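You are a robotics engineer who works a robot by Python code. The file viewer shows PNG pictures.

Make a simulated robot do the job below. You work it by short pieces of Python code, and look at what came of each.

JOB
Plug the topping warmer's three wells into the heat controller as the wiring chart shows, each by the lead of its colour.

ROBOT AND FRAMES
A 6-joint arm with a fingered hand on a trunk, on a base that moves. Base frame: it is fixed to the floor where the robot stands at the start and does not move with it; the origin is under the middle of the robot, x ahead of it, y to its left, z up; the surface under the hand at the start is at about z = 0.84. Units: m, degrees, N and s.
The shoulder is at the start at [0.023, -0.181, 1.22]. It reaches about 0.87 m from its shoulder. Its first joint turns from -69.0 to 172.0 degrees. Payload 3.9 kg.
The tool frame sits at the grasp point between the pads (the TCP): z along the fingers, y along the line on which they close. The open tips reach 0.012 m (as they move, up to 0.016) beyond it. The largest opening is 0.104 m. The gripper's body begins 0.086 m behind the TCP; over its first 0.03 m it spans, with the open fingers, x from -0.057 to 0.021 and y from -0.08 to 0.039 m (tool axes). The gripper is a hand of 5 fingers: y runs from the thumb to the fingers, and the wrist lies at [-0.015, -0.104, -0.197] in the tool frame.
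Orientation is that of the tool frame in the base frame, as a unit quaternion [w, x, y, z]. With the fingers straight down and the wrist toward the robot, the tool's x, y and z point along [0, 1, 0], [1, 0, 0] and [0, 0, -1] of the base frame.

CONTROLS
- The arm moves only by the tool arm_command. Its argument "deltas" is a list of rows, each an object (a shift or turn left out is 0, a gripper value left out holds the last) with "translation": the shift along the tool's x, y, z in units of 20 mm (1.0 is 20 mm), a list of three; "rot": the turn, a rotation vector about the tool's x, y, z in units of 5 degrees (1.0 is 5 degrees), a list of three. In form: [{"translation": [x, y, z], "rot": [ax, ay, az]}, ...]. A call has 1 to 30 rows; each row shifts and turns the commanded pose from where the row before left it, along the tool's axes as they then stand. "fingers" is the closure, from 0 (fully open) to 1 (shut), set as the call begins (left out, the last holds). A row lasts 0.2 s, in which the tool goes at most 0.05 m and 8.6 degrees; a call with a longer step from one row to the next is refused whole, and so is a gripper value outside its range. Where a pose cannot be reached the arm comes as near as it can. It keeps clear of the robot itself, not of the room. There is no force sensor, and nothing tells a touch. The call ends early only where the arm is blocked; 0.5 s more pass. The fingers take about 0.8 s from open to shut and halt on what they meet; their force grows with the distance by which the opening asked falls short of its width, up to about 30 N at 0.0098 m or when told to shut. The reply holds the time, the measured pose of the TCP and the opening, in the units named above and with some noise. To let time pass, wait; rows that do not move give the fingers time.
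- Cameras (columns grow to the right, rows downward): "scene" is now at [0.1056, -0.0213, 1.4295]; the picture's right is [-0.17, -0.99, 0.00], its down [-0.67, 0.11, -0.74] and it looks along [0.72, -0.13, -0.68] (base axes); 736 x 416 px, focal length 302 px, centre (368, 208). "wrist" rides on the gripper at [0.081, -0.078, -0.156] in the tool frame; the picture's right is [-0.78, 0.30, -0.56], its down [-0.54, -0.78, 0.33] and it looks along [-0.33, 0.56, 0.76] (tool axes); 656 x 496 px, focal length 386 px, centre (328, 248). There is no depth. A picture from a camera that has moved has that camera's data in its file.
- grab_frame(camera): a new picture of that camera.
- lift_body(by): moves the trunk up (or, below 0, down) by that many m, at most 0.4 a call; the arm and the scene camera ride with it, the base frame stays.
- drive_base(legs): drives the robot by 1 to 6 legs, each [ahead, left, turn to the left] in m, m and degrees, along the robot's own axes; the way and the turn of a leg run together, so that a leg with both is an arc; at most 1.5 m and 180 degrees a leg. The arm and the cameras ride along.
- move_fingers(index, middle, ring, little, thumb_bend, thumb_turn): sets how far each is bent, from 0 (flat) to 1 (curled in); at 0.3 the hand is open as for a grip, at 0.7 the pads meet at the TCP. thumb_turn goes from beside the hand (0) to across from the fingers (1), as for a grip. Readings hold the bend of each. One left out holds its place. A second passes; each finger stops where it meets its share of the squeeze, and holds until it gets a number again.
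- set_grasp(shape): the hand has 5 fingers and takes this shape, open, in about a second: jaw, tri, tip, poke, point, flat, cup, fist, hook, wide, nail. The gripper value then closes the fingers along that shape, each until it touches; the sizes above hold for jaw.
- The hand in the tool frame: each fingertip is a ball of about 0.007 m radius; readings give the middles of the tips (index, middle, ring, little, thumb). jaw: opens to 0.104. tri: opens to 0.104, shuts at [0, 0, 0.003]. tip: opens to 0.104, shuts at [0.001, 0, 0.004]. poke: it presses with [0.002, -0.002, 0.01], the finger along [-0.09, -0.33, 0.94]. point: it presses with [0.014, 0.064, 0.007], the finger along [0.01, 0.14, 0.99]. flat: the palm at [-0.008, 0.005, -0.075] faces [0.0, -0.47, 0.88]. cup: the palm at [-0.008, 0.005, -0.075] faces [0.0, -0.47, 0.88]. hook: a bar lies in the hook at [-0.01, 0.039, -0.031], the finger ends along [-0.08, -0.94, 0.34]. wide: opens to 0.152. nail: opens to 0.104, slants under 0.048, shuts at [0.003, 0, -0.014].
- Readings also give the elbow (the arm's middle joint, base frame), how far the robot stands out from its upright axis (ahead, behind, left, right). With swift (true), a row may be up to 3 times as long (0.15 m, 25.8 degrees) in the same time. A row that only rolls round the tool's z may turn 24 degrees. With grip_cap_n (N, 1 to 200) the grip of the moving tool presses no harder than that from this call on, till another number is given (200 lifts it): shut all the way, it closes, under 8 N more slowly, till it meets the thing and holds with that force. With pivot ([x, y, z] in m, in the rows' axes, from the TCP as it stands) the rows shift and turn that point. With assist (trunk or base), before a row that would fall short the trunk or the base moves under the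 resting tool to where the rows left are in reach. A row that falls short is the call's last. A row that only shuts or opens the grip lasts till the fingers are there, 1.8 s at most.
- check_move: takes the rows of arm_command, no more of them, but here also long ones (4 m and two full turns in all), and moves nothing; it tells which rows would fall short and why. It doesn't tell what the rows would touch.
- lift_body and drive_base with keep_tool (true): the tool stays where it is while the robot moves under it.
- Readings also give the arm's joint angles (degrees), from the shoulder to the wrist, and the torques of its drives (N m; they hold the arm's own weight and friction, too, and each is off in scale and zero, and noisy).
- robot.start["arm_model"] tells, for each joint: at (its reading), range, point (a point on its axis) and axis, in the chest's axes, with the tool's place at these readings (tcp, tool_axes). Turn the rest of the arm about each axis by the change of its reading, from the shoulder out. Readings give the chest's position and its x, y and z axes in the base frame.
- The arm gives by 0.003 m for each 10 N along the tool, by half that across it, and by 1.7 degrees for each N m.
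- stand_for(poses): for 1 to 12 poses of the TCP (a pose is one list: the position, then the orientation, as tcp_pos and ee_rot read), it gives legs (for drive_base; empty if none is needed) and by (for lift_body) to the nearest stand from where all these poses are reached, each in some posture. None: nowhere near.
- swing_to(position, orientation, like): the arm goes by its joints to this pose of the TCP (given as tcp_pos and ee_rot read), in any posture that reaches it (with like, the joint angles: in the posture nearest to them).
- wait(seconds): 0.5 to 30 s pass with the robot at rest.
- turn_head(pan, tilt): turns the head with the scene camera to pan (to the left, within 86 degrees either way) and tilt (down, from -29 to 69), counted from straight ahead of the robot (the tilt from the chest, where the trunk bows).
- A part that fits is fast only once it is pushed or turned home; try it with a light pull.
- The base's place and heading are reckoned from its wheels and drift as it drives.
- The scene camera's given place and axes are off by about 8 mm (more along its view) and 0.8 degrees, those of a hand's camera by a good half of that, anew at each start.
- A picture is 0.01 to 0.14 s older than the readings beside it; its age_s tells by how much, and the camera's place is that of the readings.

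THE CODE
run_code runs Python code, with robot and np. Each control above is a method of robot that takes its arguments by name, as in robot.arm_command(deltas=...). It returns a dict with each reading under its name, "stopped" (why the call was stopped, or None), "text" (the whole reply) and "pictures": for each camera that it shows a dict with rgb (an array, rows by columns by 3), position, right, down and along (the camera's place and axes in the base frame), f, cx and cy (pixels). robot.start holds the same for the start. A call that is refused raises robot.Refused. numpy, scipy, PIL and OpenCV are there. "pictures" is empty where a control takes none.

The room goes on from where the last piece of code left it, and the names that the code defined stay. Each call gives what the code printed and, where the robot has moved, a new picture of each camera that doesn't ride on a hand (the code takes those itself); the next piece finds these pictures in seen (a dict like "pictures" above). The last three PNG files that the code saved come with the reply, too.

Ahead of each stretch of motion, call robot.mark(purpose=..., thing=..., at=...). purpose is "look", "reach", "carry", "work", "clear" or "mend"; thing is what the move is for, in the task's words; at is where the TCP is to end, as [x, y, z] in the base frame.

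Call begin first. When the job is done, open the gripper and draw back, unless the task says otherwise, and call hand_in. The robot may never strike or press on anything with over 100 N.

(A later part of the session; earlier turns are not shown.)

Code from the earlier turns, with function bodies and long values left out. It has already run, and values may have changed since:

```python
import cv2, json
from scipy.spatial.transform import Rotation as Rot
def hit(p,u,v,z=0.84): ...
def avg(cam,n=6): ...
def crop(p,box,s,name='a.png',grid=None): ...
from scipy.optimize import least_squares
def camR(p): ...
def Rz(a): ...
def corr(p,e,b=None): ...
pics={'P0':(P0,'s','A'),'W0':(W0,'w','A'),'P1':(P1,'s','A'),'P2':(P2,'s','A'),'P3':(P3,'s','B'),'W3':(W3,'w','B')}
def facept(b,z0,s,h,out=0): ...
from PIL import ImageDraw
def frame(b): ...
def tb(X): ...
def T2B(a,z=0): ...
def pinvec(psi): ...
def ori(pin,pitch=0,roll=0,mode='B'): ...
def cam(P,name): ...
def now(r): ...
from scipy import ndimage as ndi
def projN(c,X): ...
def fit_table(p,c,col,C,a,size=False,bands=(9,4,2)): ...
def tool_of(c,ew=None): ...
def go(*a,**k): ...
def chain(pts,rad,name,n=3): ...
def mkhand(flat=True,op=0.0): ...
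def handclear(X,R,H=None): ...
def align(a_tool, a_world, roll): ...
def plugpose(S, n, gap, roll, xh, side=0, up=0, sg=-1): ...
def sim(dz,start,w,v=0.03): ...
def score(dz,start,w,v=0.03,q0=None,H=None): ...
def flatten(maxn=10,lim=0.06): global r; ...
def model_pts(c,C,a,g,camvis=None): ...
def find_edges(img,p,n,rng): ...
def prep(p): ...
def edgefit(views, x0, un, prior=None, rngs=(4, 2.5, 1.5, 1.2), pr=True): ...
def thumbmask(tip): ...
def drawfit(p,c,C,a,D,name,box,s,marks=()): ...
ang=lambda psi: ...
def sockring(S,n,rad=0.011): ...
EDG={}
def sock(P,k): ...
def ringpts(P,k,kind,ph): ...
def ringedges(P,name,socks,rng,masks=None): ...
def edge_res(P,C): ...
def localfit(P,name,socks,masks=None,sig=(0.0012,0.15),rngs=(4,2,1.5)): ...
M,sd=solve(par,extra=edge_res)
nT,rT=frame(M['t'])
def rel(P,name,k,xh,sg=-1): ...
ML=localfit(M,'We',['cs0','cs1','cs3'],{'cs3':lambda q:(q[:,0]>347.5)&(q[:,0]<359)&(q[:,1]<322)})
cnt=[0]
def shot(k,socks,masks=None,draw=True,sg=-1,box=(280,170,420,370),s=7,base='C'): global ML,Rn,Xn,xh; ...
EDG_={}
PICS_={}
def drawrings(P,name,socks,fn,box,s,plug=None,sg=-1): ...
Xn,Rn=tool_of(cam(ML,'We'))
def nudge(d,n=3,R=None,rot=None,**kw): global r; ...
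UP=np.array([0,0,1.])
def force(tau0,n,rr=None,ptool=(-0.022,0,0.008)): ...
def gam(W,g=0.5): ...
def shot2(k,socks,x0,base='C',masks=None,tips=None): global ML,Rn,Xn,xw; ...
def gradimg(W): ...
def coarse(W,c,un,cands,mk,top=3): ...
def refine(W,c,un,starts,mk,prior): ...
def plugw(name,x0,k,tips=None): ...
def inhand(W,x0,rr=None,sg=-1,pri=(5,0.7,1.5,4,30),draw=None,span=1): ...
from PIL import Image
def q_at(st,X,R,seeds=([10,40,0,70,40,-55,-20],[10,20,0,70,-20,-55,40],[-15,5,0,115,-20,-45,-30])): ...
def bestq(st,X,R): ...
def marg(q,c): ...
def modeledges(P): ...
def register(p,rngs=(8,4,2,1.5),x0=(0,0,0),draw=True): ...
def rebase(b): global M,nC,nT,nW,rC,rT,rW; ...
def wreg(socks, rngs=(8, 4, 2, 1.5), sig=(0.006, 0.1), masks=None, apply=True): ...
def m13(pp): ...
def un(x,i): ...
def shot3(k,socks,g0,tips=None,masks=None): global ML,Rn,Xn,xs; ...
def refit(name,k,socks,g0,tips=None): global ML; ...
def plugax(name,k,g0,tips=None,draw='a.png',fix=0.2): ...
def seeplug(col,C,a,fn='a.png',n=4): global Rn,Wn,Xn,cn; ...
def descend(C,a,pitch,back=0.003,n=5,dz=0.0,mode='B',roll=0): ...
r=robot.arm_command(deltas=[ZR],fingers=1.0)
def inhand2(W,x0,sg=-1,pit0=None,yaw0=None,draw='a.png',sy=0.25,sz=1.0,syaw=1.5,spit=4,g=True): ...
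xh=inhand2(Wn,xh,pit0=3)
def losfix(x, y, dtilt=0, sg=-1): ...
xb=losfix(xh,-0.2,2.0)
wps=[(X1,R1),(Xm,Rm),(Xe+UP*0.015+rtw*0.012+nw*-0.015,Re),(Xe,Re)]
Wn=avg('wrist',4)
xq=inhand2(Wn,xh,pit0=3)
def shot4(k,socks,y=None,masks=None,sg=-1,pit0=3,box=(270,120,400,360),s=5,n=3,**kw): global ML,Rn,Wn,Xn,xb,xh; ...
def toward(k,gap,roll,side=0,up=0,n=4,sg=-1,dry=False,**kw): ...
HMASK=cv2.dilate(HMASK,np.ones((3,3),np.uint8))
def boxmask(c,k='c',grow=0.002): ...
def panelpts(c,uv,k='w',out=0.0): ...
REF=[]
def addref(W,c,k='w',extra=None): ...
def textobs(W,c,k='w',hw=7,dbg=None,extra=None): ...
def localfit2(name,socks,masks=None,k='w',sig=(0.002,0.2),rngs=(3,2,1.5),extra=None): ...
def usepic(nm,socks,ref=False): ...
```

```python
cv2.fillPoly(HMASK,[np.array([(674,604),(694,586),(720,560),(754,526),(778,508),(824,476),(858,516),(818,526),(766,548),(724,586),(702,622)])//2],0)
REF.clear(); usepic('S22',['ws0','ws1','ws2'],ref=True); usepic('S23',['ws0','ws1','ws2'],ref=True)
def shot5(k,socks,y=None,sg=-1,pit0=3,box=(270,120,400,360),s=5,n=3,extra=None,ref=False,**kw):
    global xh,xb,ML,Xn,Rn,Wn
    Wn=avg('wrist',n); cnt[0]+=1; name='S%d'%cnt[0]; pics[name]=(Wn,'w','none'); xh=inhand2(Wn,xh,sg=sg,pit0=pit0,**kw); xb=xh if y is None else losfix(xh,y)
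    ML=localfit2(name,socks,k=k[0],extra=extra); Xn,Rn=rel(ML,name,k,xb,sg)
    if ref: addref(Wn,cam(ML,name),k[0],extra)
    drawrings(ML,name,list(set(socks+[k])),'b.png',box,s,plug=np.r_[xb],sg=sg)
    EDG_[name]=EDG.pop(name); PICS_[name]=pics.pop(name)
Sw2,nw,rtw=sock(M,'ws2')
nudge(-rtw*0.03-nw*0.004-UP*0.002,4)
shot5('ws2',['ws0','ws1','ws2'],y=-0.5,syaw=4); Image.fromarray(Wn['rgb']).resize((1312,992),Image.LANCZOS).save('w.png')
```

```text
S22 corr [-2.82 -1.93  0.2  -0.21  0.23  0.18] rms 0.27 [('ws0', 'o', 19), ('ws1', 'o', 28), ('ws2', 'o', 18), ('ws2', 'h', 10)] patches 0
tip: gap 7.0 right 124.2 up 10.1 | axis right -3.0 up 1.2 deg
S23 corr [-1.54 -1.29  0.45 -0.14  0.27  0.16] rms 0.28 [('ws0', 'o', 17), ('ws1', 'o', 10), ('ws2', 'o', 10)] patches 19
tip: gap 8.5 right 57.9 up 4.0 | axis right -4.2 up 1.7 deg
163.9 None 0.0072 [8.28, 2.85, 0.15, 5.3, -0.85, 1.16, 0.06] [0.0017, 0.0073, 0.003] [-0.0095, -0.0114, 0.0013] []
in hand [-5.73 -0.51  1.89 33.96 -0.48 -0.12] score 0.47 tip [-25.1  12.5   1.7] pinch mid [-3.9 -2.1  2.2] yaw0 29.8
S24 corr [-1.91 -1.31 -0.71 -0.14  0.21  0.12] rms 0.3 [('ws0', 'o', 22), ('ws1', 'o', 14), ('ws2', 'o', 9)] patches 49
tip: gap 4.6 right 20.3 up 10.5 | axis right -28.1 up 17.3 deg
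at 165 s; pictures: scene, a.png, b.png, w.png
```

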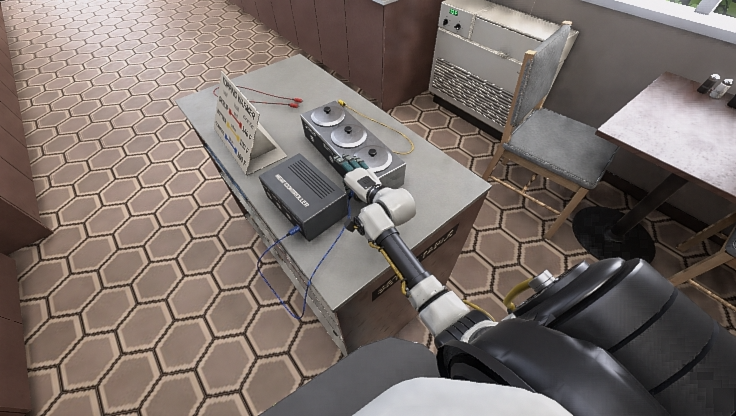

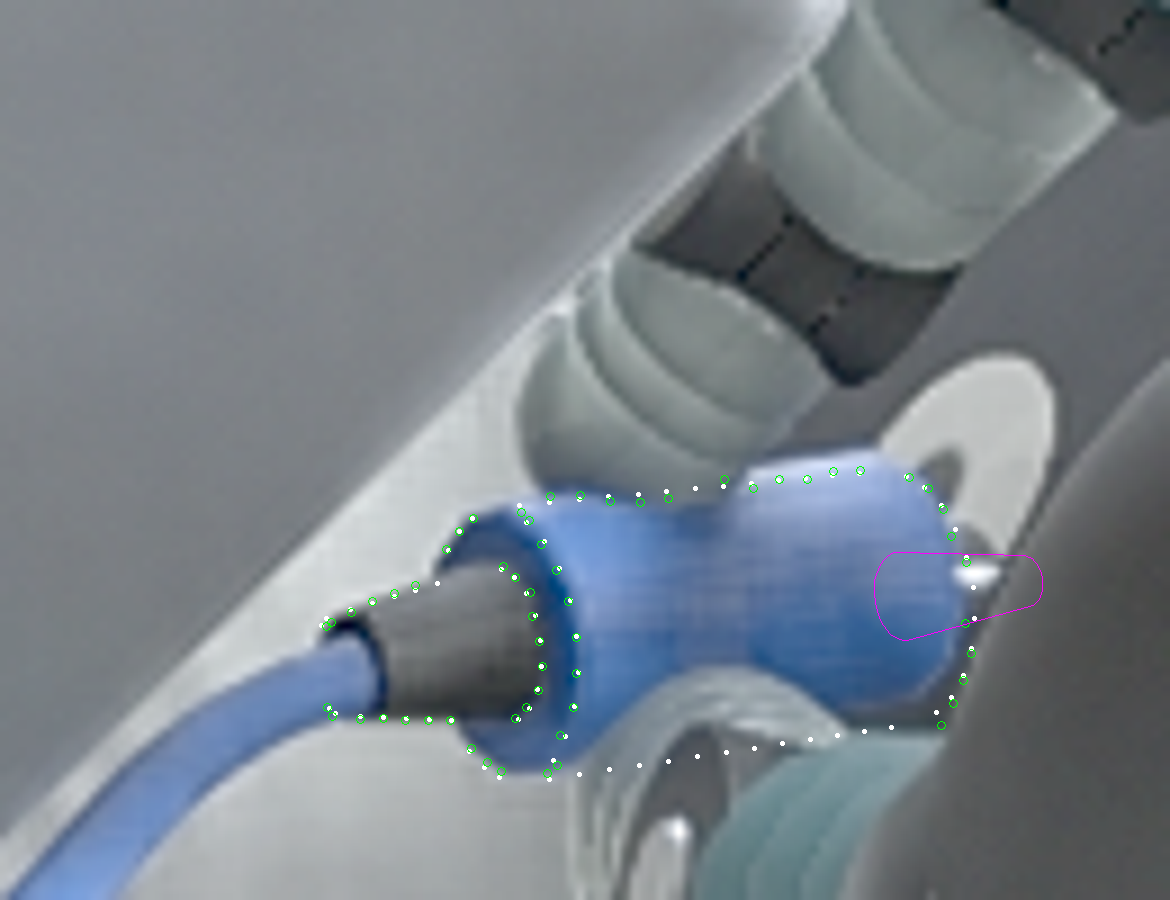

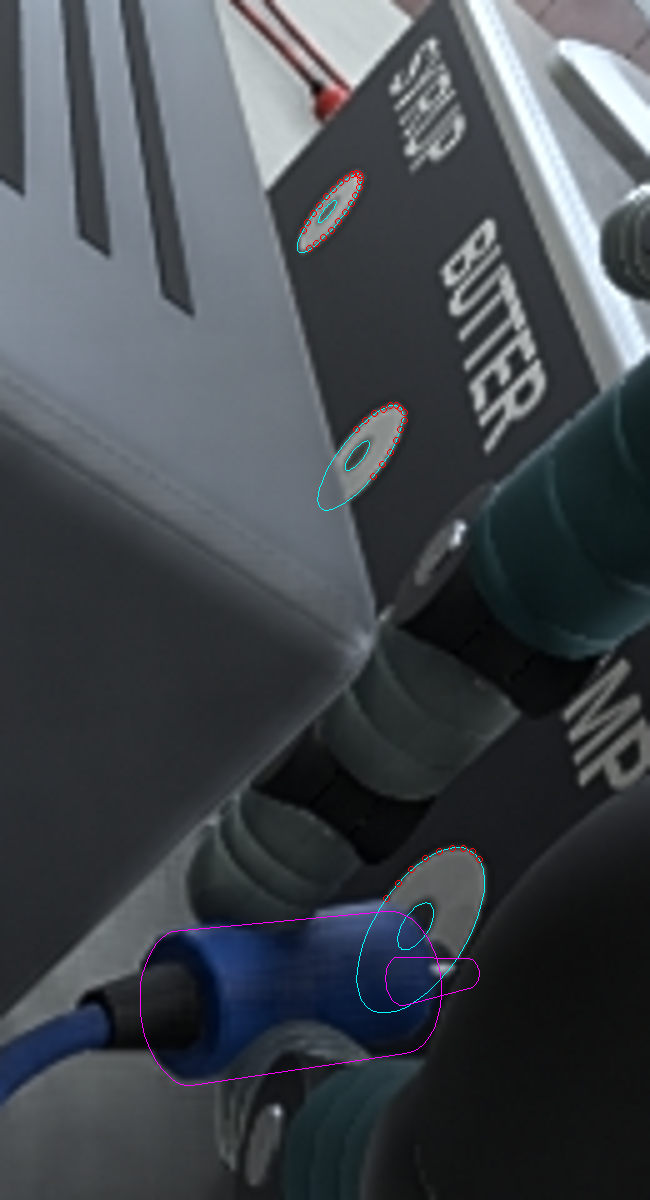

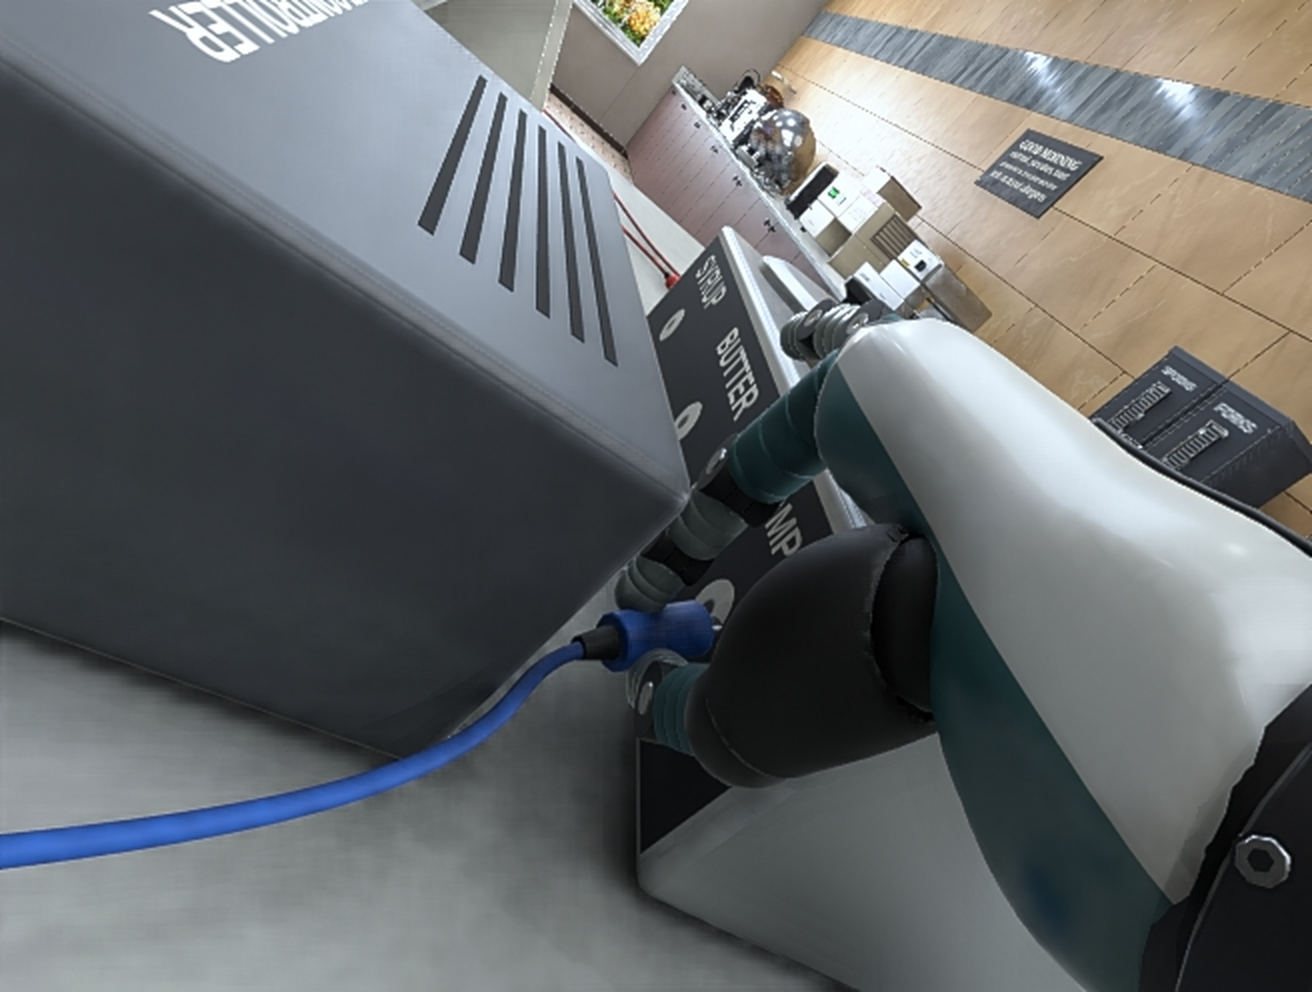

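```python
print(r['bend'],r['fingertips'],r['joint torques'])
def trace(W,p0,d0,n=60,step=2.5,hw=9):
    im=W['rgb'].astype(float); B=ndi.gaussian_filter((im[...,2]-im[...,0])/(im.sum(2)+30),0.6); p=np.array(p0,float); d=np.array(d0,float); d/=np.linalg.norm(d); out=[]
    for i in range(n):
        p=p+d*step; nn=np.array([-d[1],d[0]]); s=np.arange(-hw,hw+.01,0.25); q=p+nn*s[:,None]; v=ndi.map_coordinates(B,[q[:,1]-.5,q[:,0]-.5],order=1)
        lo=np.percentile(v,8); t=np.clip((v-lo)/(v.max()-lo)*3-0.8,0,1); p=p+nn*(t@s)/t.sum(); out.append((*p,t.sum()*0.25))
        if len(out)>2: d=0.5*d+0.5*(p-np.array(out[-3][:2]))/np.linalg.norm(p-np.array(out[-3][:2])); d/=np.linalg.norm(d)
        if not(10<p[0]<645 and 10<p[1]<485): break
    return np.array(out)
for nm,p0,d0 in(('S12',(226,333),(-1,-0.6)),('S22',(281,291),(-1,-0.6)),('S24',(288,324),(-1,0.2))):
    T=trace(PICS_[nm][0],p0,d0,n=56); dd=T[2:,:2]-T[:-2,:2]; ang=np.degrees(np.unwrap(np.arctan2(-dd[:,1],-dd[:,0])))
    print(nm,'angle',ang.round(0).astype(int).tolist()); print('   width',T[::3,2].round(1).tolist())
crop(gam(PICS_['S24'][0]),(180,260,380,410),6,'a.png'); crop(gam(PICS_['S23'][0]),(200,240,360,340),8,'b.png')
crop(avg('scene',4),(290,150,410,260),9,'s.png')
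```

```text
[0.7, 0.03, 0.02, 0.03, 0.66, 1.0] [[0.0017, 0.0073, 0.003], [-0.0111, 0.1025, -0.016], [-0.0314, 0.0963, -0.022], [-0.0523, 0.0744, -0.035], [-0.0095, -0.0114, 0.0013]] [8.28, 2.85, 0.15, 5.3, -0.85, 1.16, 0.06]
S12 angle [28, 28, 30, 30, 28, 27, 28, 30, 29, 28, 27, 27, 27, 27, 26, 26, 26, 26, 25, 26, 25, 23, 24, 26, 23, 21, 22, 23, 23, 23, 30, 25, 14, 12, 15, 19, 19, 18, 17, 16, 13, 16, 19, 30, 18, -4, -9, 12, 31, 21, 13, 14, 14, 8]
   width [7.7, 7.7, 7.9, 8.0, 7.7, 7.7, 7.7, 8.6, 9.0, 8.7, 9.5, 11.4, 9.8, 9.5, 8.9, 10.8, 11.3, 8.4, 8.9]
S22 angle [32, 32, 31, 30, 31, 29, 29, 31, 30, 28, 28, 28, 27, 27, 28, 32, 30, 23, 23, 23, 24, 23, 23, 24, 23, 22, 22, 22, 21, 20, 22, 21, 20, 21, 20, 18, 17, 17, 19, 19, 19, 20, 18, 15, 13, 15, 17, 18, 17, 18, 16, 14, 14, 17]
   width [8.0, 7.9, 8.0, 8.3, 8.3, 8.6, 10.1, 10.3, 10.7, 10.2, 10.3, 10.7, 10.7, 10.6, 11.0, 10.7, 10.6, 11.5, 11.4]
S24 angle [-21, -25, -29, -30, -33, -39, -42, -42, -44, -47, -49, -49, -48, -49, -51, -50, -48, -46, -44, -42, -40, -39, -38, -38, -36, -34, -34, -32, -31, -29, -26, -26, -26, -26, -25, -25, -24, -23, -22, -23, -21, -20, -23, -21, -21, -21, -22, -21, -20, -18, -17, -17, -18, -17]
   width [8.0, 7.9, 8.4, 8.7, 9.0, 9.5, 10.2, 10.2, 10.5, 10.9, 10.9, 11.4, 11.9, 12.5, 12.9, 13.0, 12.8, 12.7, 12.8]
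at 167 s; pictures: a.png, b.png, s.png
```

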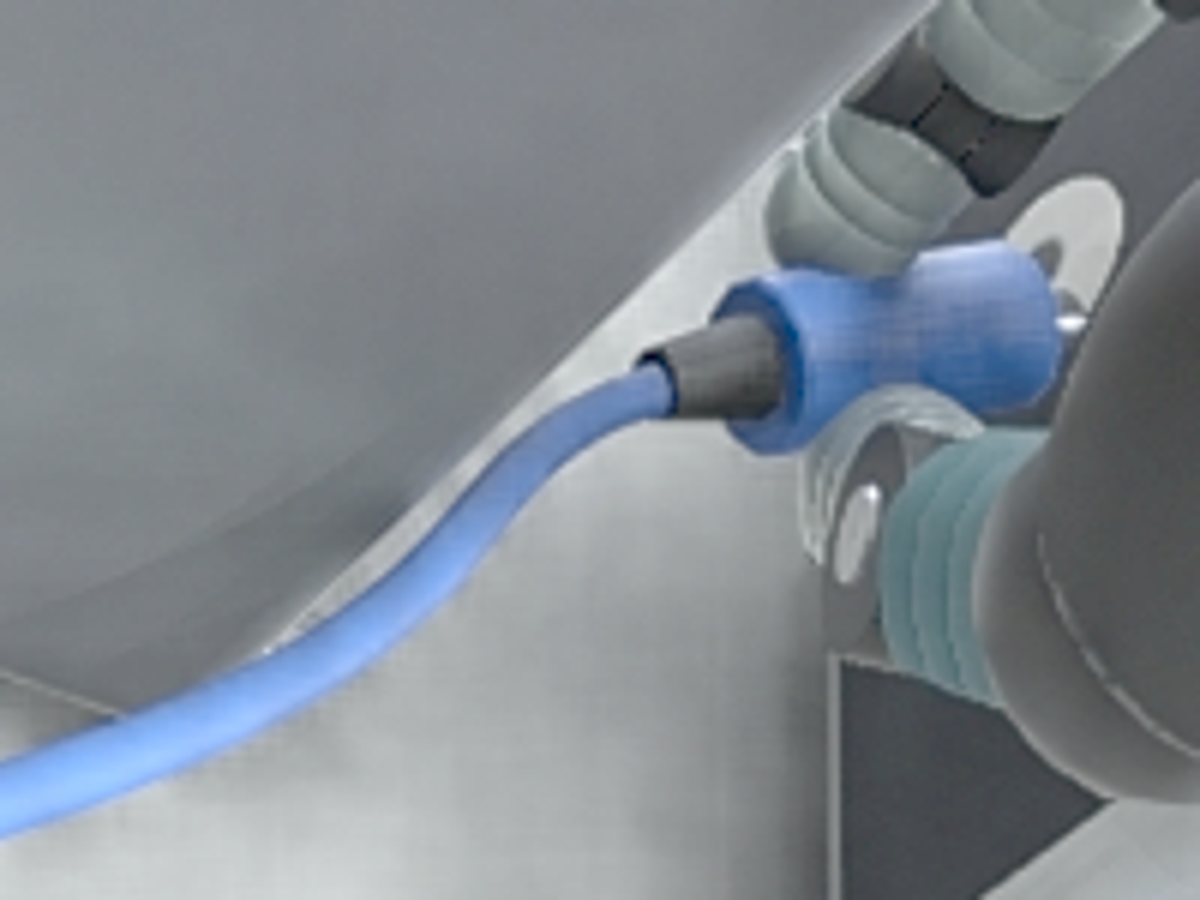

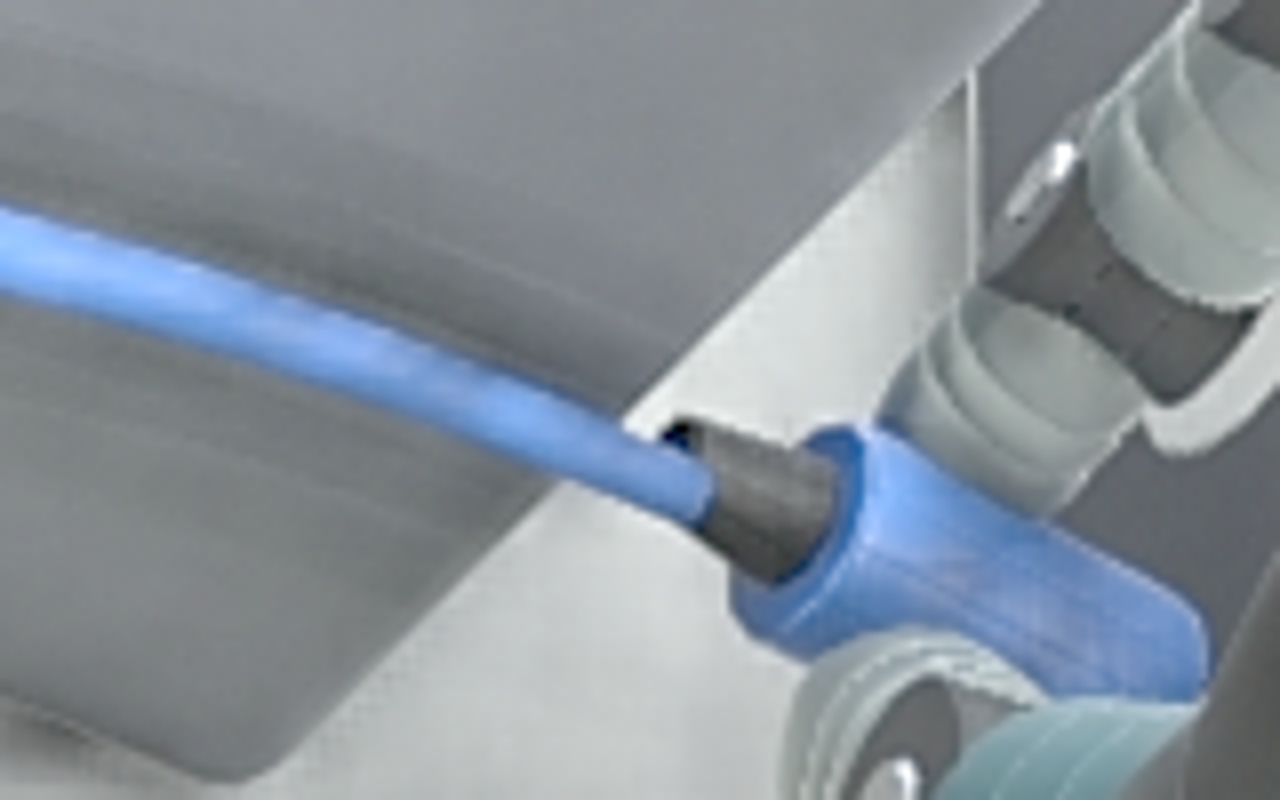

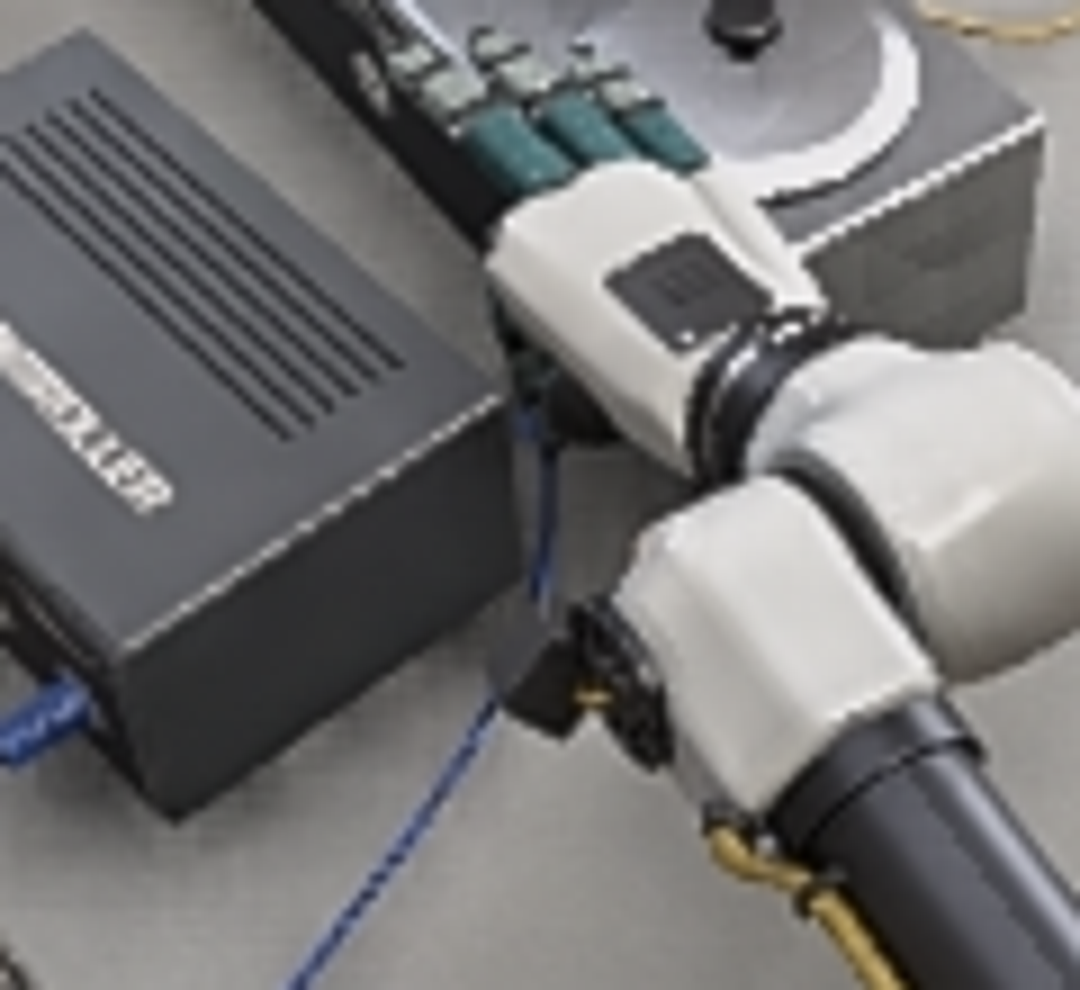

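```python
robot.mark(purpose='mend',thing='blue lead plug, twisted in the pinch',at=list(map(float,np.array(r['tcp_pos'])+rtw*0.1+UP*0.012)))
X0,R0=now(r)
go([(X0+rtw*0.04+UP*0.003+nw*0.0005,R0),(X0+rtw*0.10+UP*0.012,R0)],v=0.016); print(r['fingertips'])
Wn=avg('wrist',2); crop(gam(Wn),(220,240,400,380),6,'a.png')
```

```text
rows 9 ikerr 0.1 arm (0.072, 'warmer', 'wrist', 0) hand (0.009, 'lids', 'little', 1) 
 qmin [-13.  10.   0.  89.   8. -29.  -5.] qmax [  5.  15.   0. 107.  13. -28.   5.] dqmax 3.0
{'stopped': None, 'time_s': 169.9, 'tcp_pos': [0.8208, 0.1915, 0.8997], 'ee_rot': [0.245, 0.955, -0.162, -0.054], 'opening': 0.0158, 'bend': [0.78, 0.0, 0.0, 0.0, 0.98, 0.93], 'joint angles': [-13.3, 14.9, 0.0, 108.0, 8.9, -28.3, 4.4], 'joint torques': [4.52, 4.82, 0.16, 4.97, -0.87, 1.13, 0.0], 'chest position': [1.2734, 0.538, 1.3413]}
!! ["joints allow a turn about the tool's z of: [40.0, -150.0]"]
 err mm [-1.5  0.9  1.4] deg [-0.21 -0.1   0.42]
[[0.0054, -0.0146, -0.0082], [-0.0117, 0.1057, -0.0186], [-0.0323, 0.0976, -0.0242], [-0.0546, 0.076, -0.0375], [-0.006, 0.0142, -0.0101]]
at 170 s; pictures: scene, a.png
```

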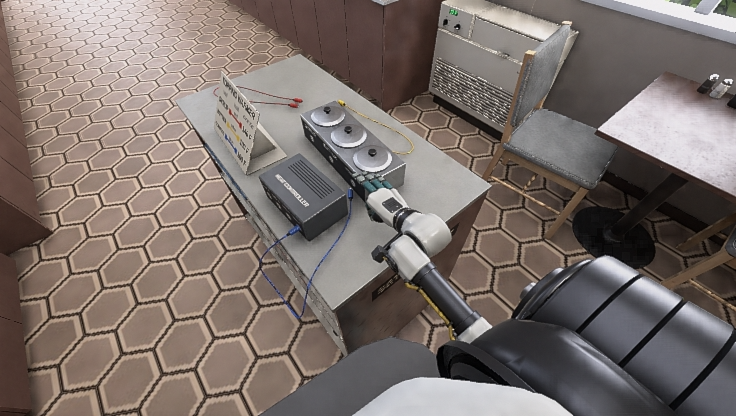

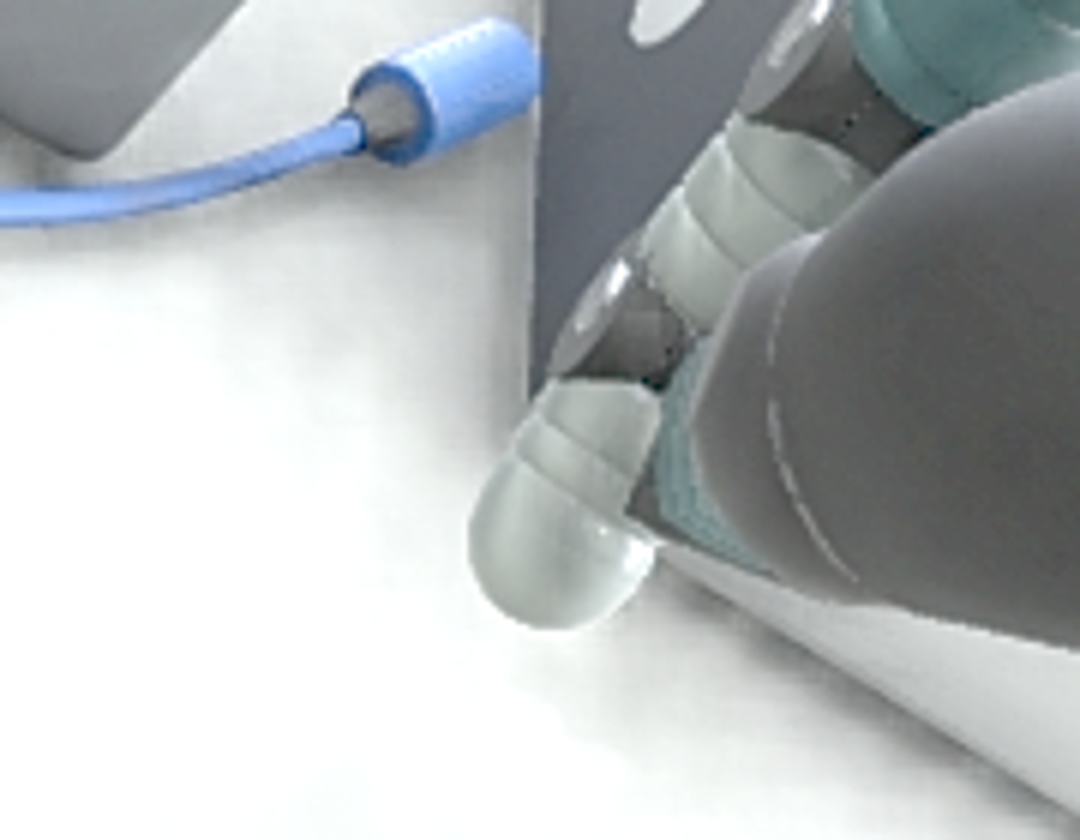

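```python
Wn=avg('wrist',4); cn=corr(Wn,M['ew']); Xn,Rn=tool_of(cn)
C0=hit(cn,297,254,z=M['z'][0]+0.0073); Cb1,ab1,Q=fit_table(Wn,cn,'b',C0,pinvec(-45)); print(tb(Cb1))
T=trace(Wn,(277,263),(-1,0.4),n=110); cab=np.array([hit(cn,u,v,z=M['z'][0]+0.002) for u,v,w in T[::6]]); print([tb(x).round(3).tolist() for x in cab]); print((T[::6,2]*((cab-cn['position'])@cn['along'])/386*1000).round(1))
Image.fromarray(Wn['rgb']).resize((1312,992),Image.LANCZOS).save('w.png')
Ps=avg('scene',4); cs_=corr(Ps,M['es']); im=crop(Ps,(230,150,470,350),5,'s.png'); d=ImageDraw.Draw(im)
for a in np.arange(0.3,0.56,0.05):
    for b in np.arange(0,0.36,0.05):
        u,v=(projN(cs_,[T2B((a,b),M['z'][0])])[0]-np.array([230,150]))*5; d.ellipse([u-2,v-2,u+2,v+2],fill='red')
im.save('s.png')
```

```text
plug [0.7677 0.0774 0.8495] psi -54.9 L 0.0276 R 0.0073 med 0.58 198
[0.3086 0.2442]
[[0.329, 0.228], [0.345, 0.216], [0.358, 0.205], [0.368, 0.194], [0.376, 0.185], [0.383, 0.176], [0.389, 0.167], [0.393, 0.159], [0.397, 0.151], [0.401, 0.144], [0.404, 0.137], [0.407, 0.13], [0.409, 0.124], [0.412, 0.118], [0.414, 0.112], [0.416, 0.106], [0.417, 0.101], [0.419, 0.096], [0.421, 0.091]]
[4.7 3.9 4.2 4.7 4.4 4.2 4.3 4.3 4.1 4.  4.1 4.  4.1 4.  4.  4.  4.  4.
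 3.9]
at 170 s; pictures: w.png, s.png
```

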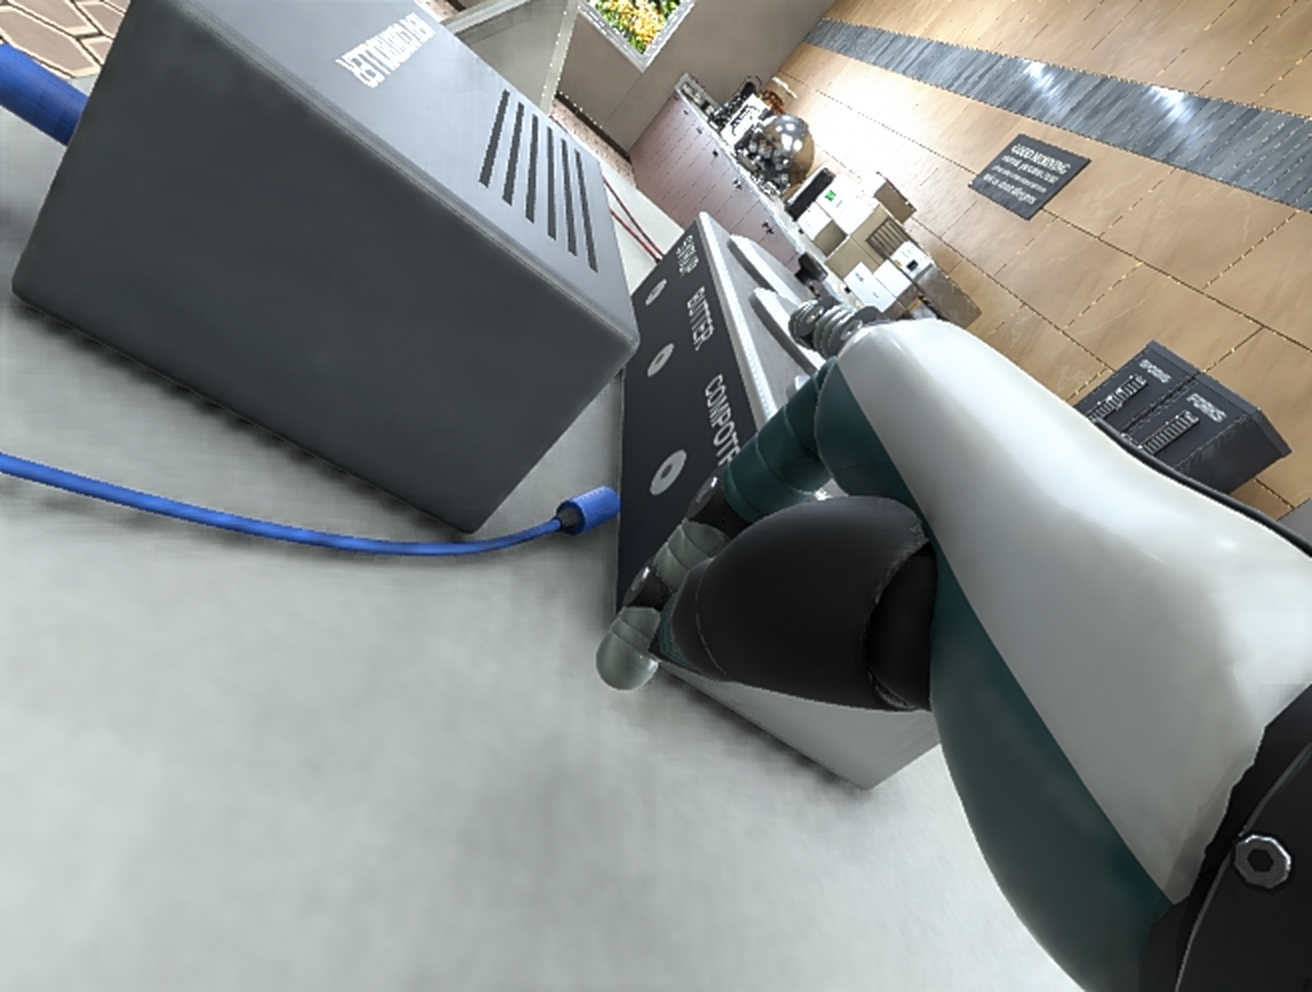

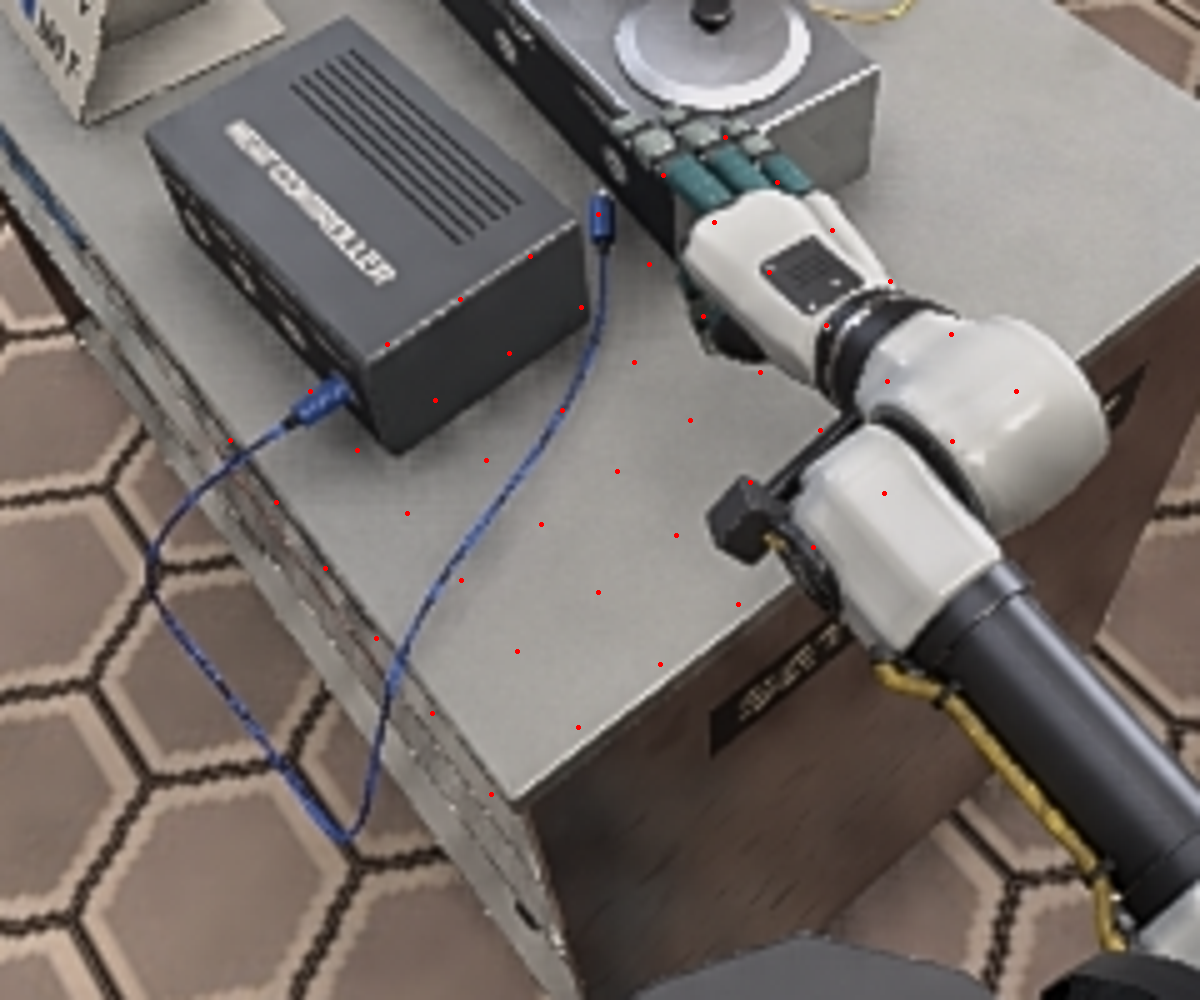

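```python
zt=M['z'][0]; Rh=ori(pinvec(-5),0,6); tipP=np.array([0.014,0.064,0.0])
Xh=T2B((0.40,0.14),zt+0.125)-Rh@tipP
robot.mark(purpose='mend',thing='cord of the blue lead',at=list(map(float,T2B((0.388,0.142),zt+0.007)-Rh@tipP)))
X0,R0=now(r)
go([(X0+UP*0.035+rT*0.01+nT*0.025,ori(pinvec(0),2,22)),(Xh,Rh)],v=0.028,w=7)
r=robot.set_grasp(shape='point'); print(r['fingertips'],r['bend'])
Wn=avg('wrist',2); Image.fromarray(Wn['rgb']).resize((1312,992),Image.LANCZOS).save('w.png')
```

```text
rows 7 ikerr 0.1 arm (0.116, 'table', 'wrist', 0) hand (0.026, 'warmer', 'ring', 0) 
 qmin [-13.  11.   0. 107.  10. -78.  -4.] qmax [ -3.  16.   0. 125.  16. -28.   5.] dqmax 10.0
{'stopped': None, 'time_s': 171.6, 'tcp_pos': [0.8918, 0.2033, 0.9602], 'ee_rot': [0.055, 0.995, -0.088, -0.007], 'opening': 0.0158, 'bend': [0.78, 0.0, 0.0, 0.0, 0.98, 0.93], 'joint angles': [-3.1, 8.9, 0.0, 125.6, 14.2, -78.8, -5.2], 'joint torques': [6.21, 3.02, 0.13, 4.62, -0.61, 0.82, 0.03], 'chest position': [1.2744, 0.5374, 1.3415]}
!! ["joints allow a turn about the tool's z of: [10.0, -90.0]"]
 err mm [ 2.4 -0.4 -0.3] deg [-0.3   0.3  -0.05]
[[0.0146, 0.0637, 0.0003], [-0.0102, -0.0074, -0.0546], [-0.025, -0.0104, -0.0575], [-0.0379, -0.0103, -0.0632], [0.0176, 0.0331, -0.0269]] [0.28, 0.98, 0.96, 0.97, 0.99, 0.62]
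at 173 s; pictures: scene, w.png
```

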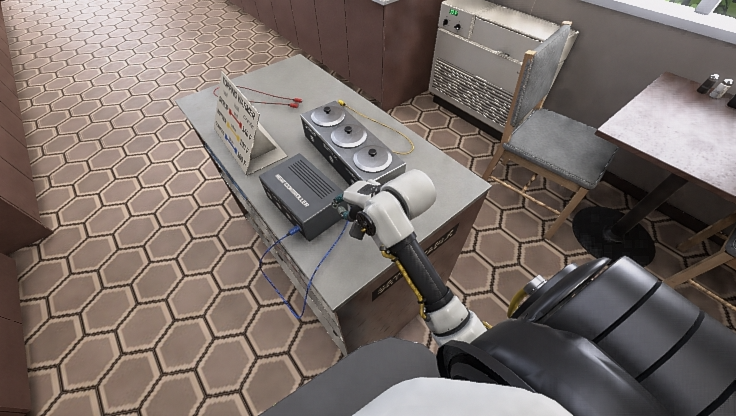

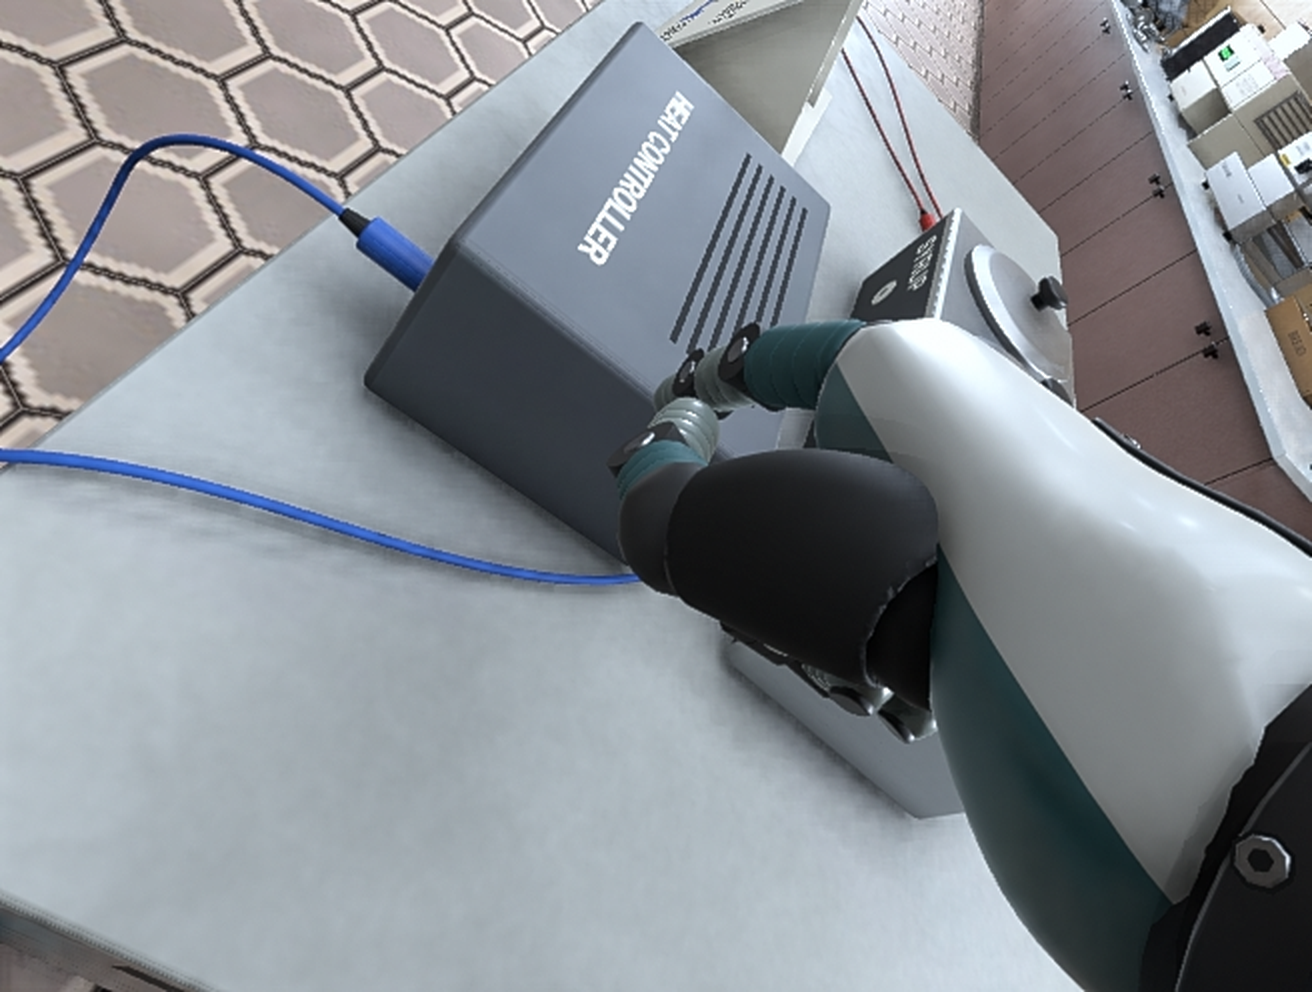

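```python
Wn=avg('wrist',4); cn=corr(Wn,M['ew']); Xn,Rn=tool_of(cn)
T=trace(Wn,(305,290),(-1,0),n=70,hw=6); cab=np.array([hit(cn,u,v,z=zt+0.002) for u,v,w in T[::6]]); print([tb(x).round(3).tolist() for x in cab])
tipP=np.array(r['fingertips'][0]); Xd=T2B((0.386,0.143),zt+0.011)-Rh@tipP
go([(Xd+UP*0.05+rT*0.003,Rh),(Xd,Rh)],v=0.022)
Wn=avg('wrist',4); cn=corr(Wn,M['ew']); Xn,Rn=tool_of(cn); t=Xn+Rn@np.array(r['fingertips'][0]); print(tb(t),t[2]-zt,r['fingertips'][0])
Image.fromarray(Wn['rgb']).resize((1312,992),Image.LANCZOS).save('w.png')
```

```text
[[0.375, 0.187], [0.384, 0.175], [0.392, 0.162], [0.398, 0.151], [0.404, 0.139], [0.409, 0.128], [0.414, 0.117], [0.418, 0.107], [0.421, 0.097], [0.425, 0.087], [0.428, 0.078], [0.431, 0.069]]
rows 8 ikerr 0.1 arm (0.108, 'table', 'wrist', 8) hand (-0.028, 'ctrl', 'middle', 7) 
 qmin [ -5.   7.   0. 105.  15. -78. -11.] qmax [ -3.  10.   0. 125.  15. -58.  -5.] dqmax 3.0
{'stopped': None, 'time_s': 175.4, 'tcp_pos': [0.8811, 0.1919, 0.848], 'ee_rot': [0.047, 0.995, -0.087, -0.004], 'opening': 0.0962, 'bend': [0.29, 1.0, 1.0, 1.0, 0.98, 0.87], 'joint angles': [-4.4, 6.8, 0.0, 105.9, 14.7, -59.5, -11.4], 'joint torques': [6.14, 1.8, 0.09, 5.29, -0.77, 0.79, 0.05], 'chest position': [1.2743, 0.5377, 1.3415]}
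!! ["joints allow a turn about the tool's z of: [10.0, -110.0]"]
 err mm [-1.1  1.1  1.1] deg [ 0.58 -0.12  0.07]
[0.3875 0.1427] 0.011173547996326527 [0.0145, 0.0627, -0.0005]
at 175 s; pictures: scene, w.png
```

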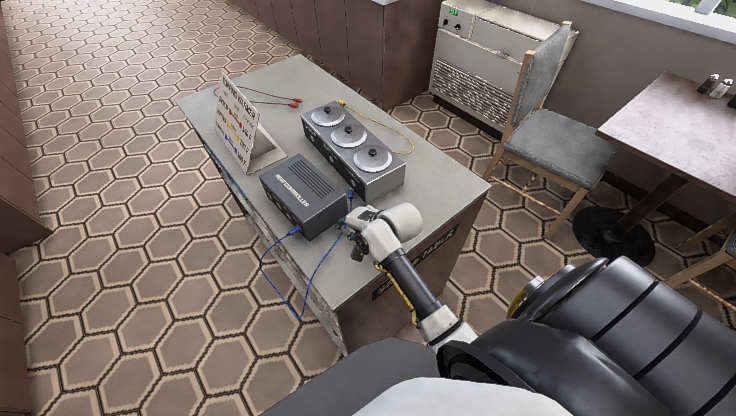

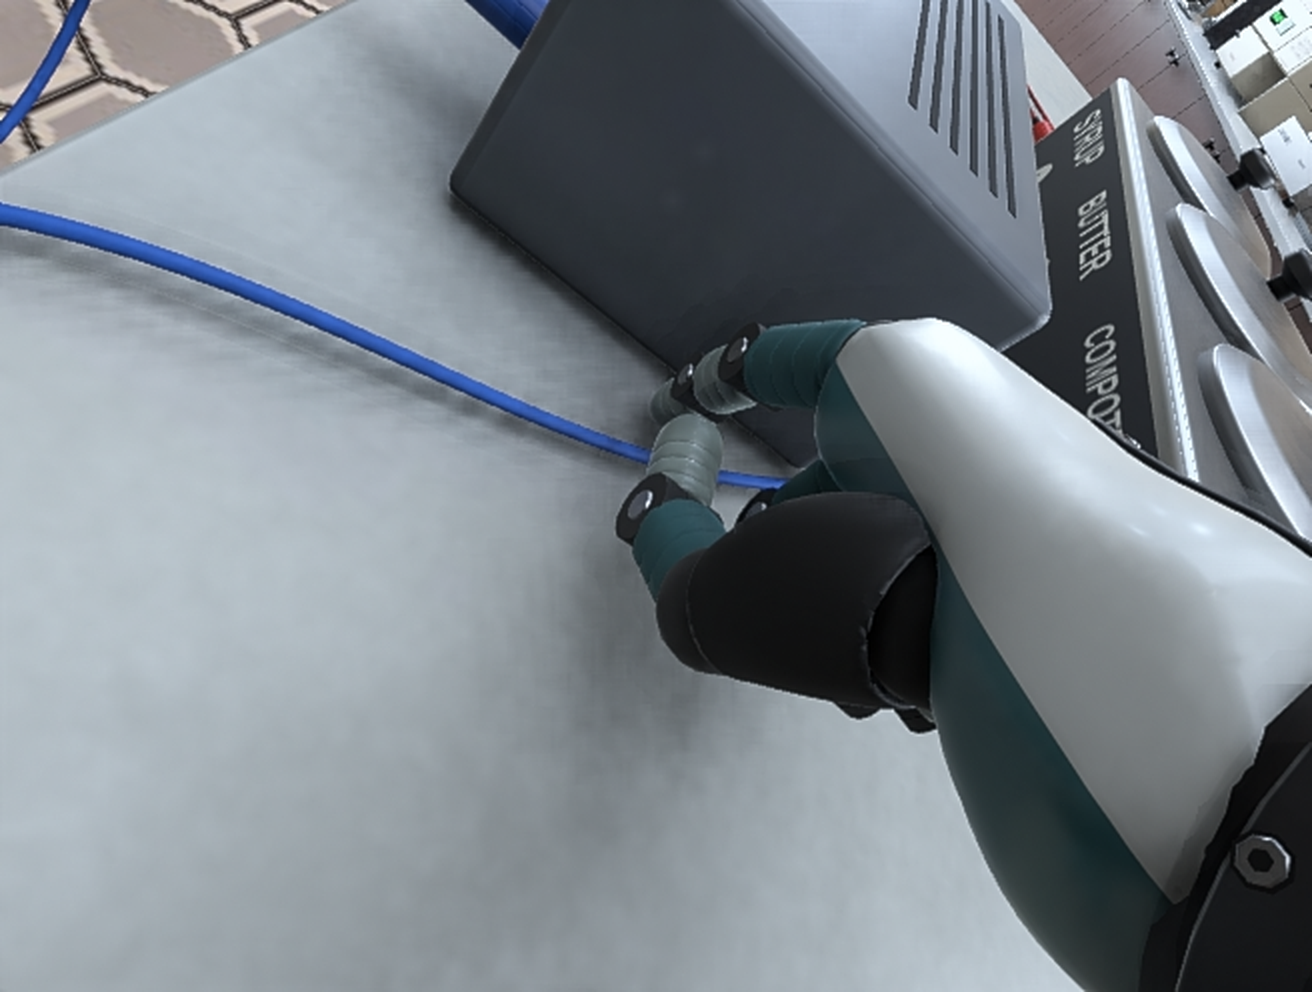

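```python
print(r['fingertips'])
X0,R0=now(r); dz=-0.0048
D1=T2B((0.475,0.165))-T2B(tb(t))
robot.mark(purpose='mend',thing='cord of the blue lead',at=list(map(float,X0+D1)))
go([(X0+UP*dz,R0),(X0+UP*dz+D1*0.06,R0),(X0+UP*dz+D1*0.2,R0),(X0+UP*dz+D1,R0)],v=0.012,smooth=False)
Wn=avg('wrist',2); cn=corr(Wn,M['ew']); Xn,Rn=tool_of(cn); t=Xn+Rn@np.array(r['fingertips'][0]); print(tb(t),t[2]-zt,r['fingertips'][0])
Image.fromarray(Wn['rgb']).resize((1312,992),Image.LANCZOS).save('w.png'); crop(avg('scene',2),(230,150,470,350),5,'s.png')
```

```text
[[0.0145, 0.0627, -0.0005], [-0.0096, -0.007, -0.0572], [-0.0247, -0.01, -0.0617], [-0.0369, -0.0101, -0.067], [0.0167, 0.0302, -0.0261]]
rows 10 ikerr 0.1 arm (0.105, 'table', 'wrist', 1) hand (-0.027, 'ctrl', 'middle', 0) 
 qmin [-21.   8.   0. 105.  16. -59. -12.] qmax [ -4.  18.   0. 116.  21. -52.  -5.] dqmax 2.0
{'stopped': None, 'time_s': 177.8, 'tcp_pos': [0.8833, 0.2826, 0.8424], 'ee_rot': [0.048, 0.995, -0.088, -0.004], 'opening': 0.0962, 'bend': [0.29, 1.0, 1.0, 1.0, 0.98, 0.87], 'joint angles': [-20.9, 16.9, 0.0, 116.9, 19.4, -52.5, -5.4], 'joint torques': [2.34, 4.56, 0.09, 5.09, -0.77, 0.79, 0.01], 'chest position': [1.274, 0.5385, 1.3404]}
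!! ["joints allow a turn about the tool's z of: [30.0, -110.0]"]
 err mm [ 1.   0.4 -0.8] deg [-0.11  0.   -0.11]
[0.4758 0.1638] 0.005431641794183539 [0.0145, 0.0627, -0.0005]
at 178 s; pictures: scene, w.png, s.png
```

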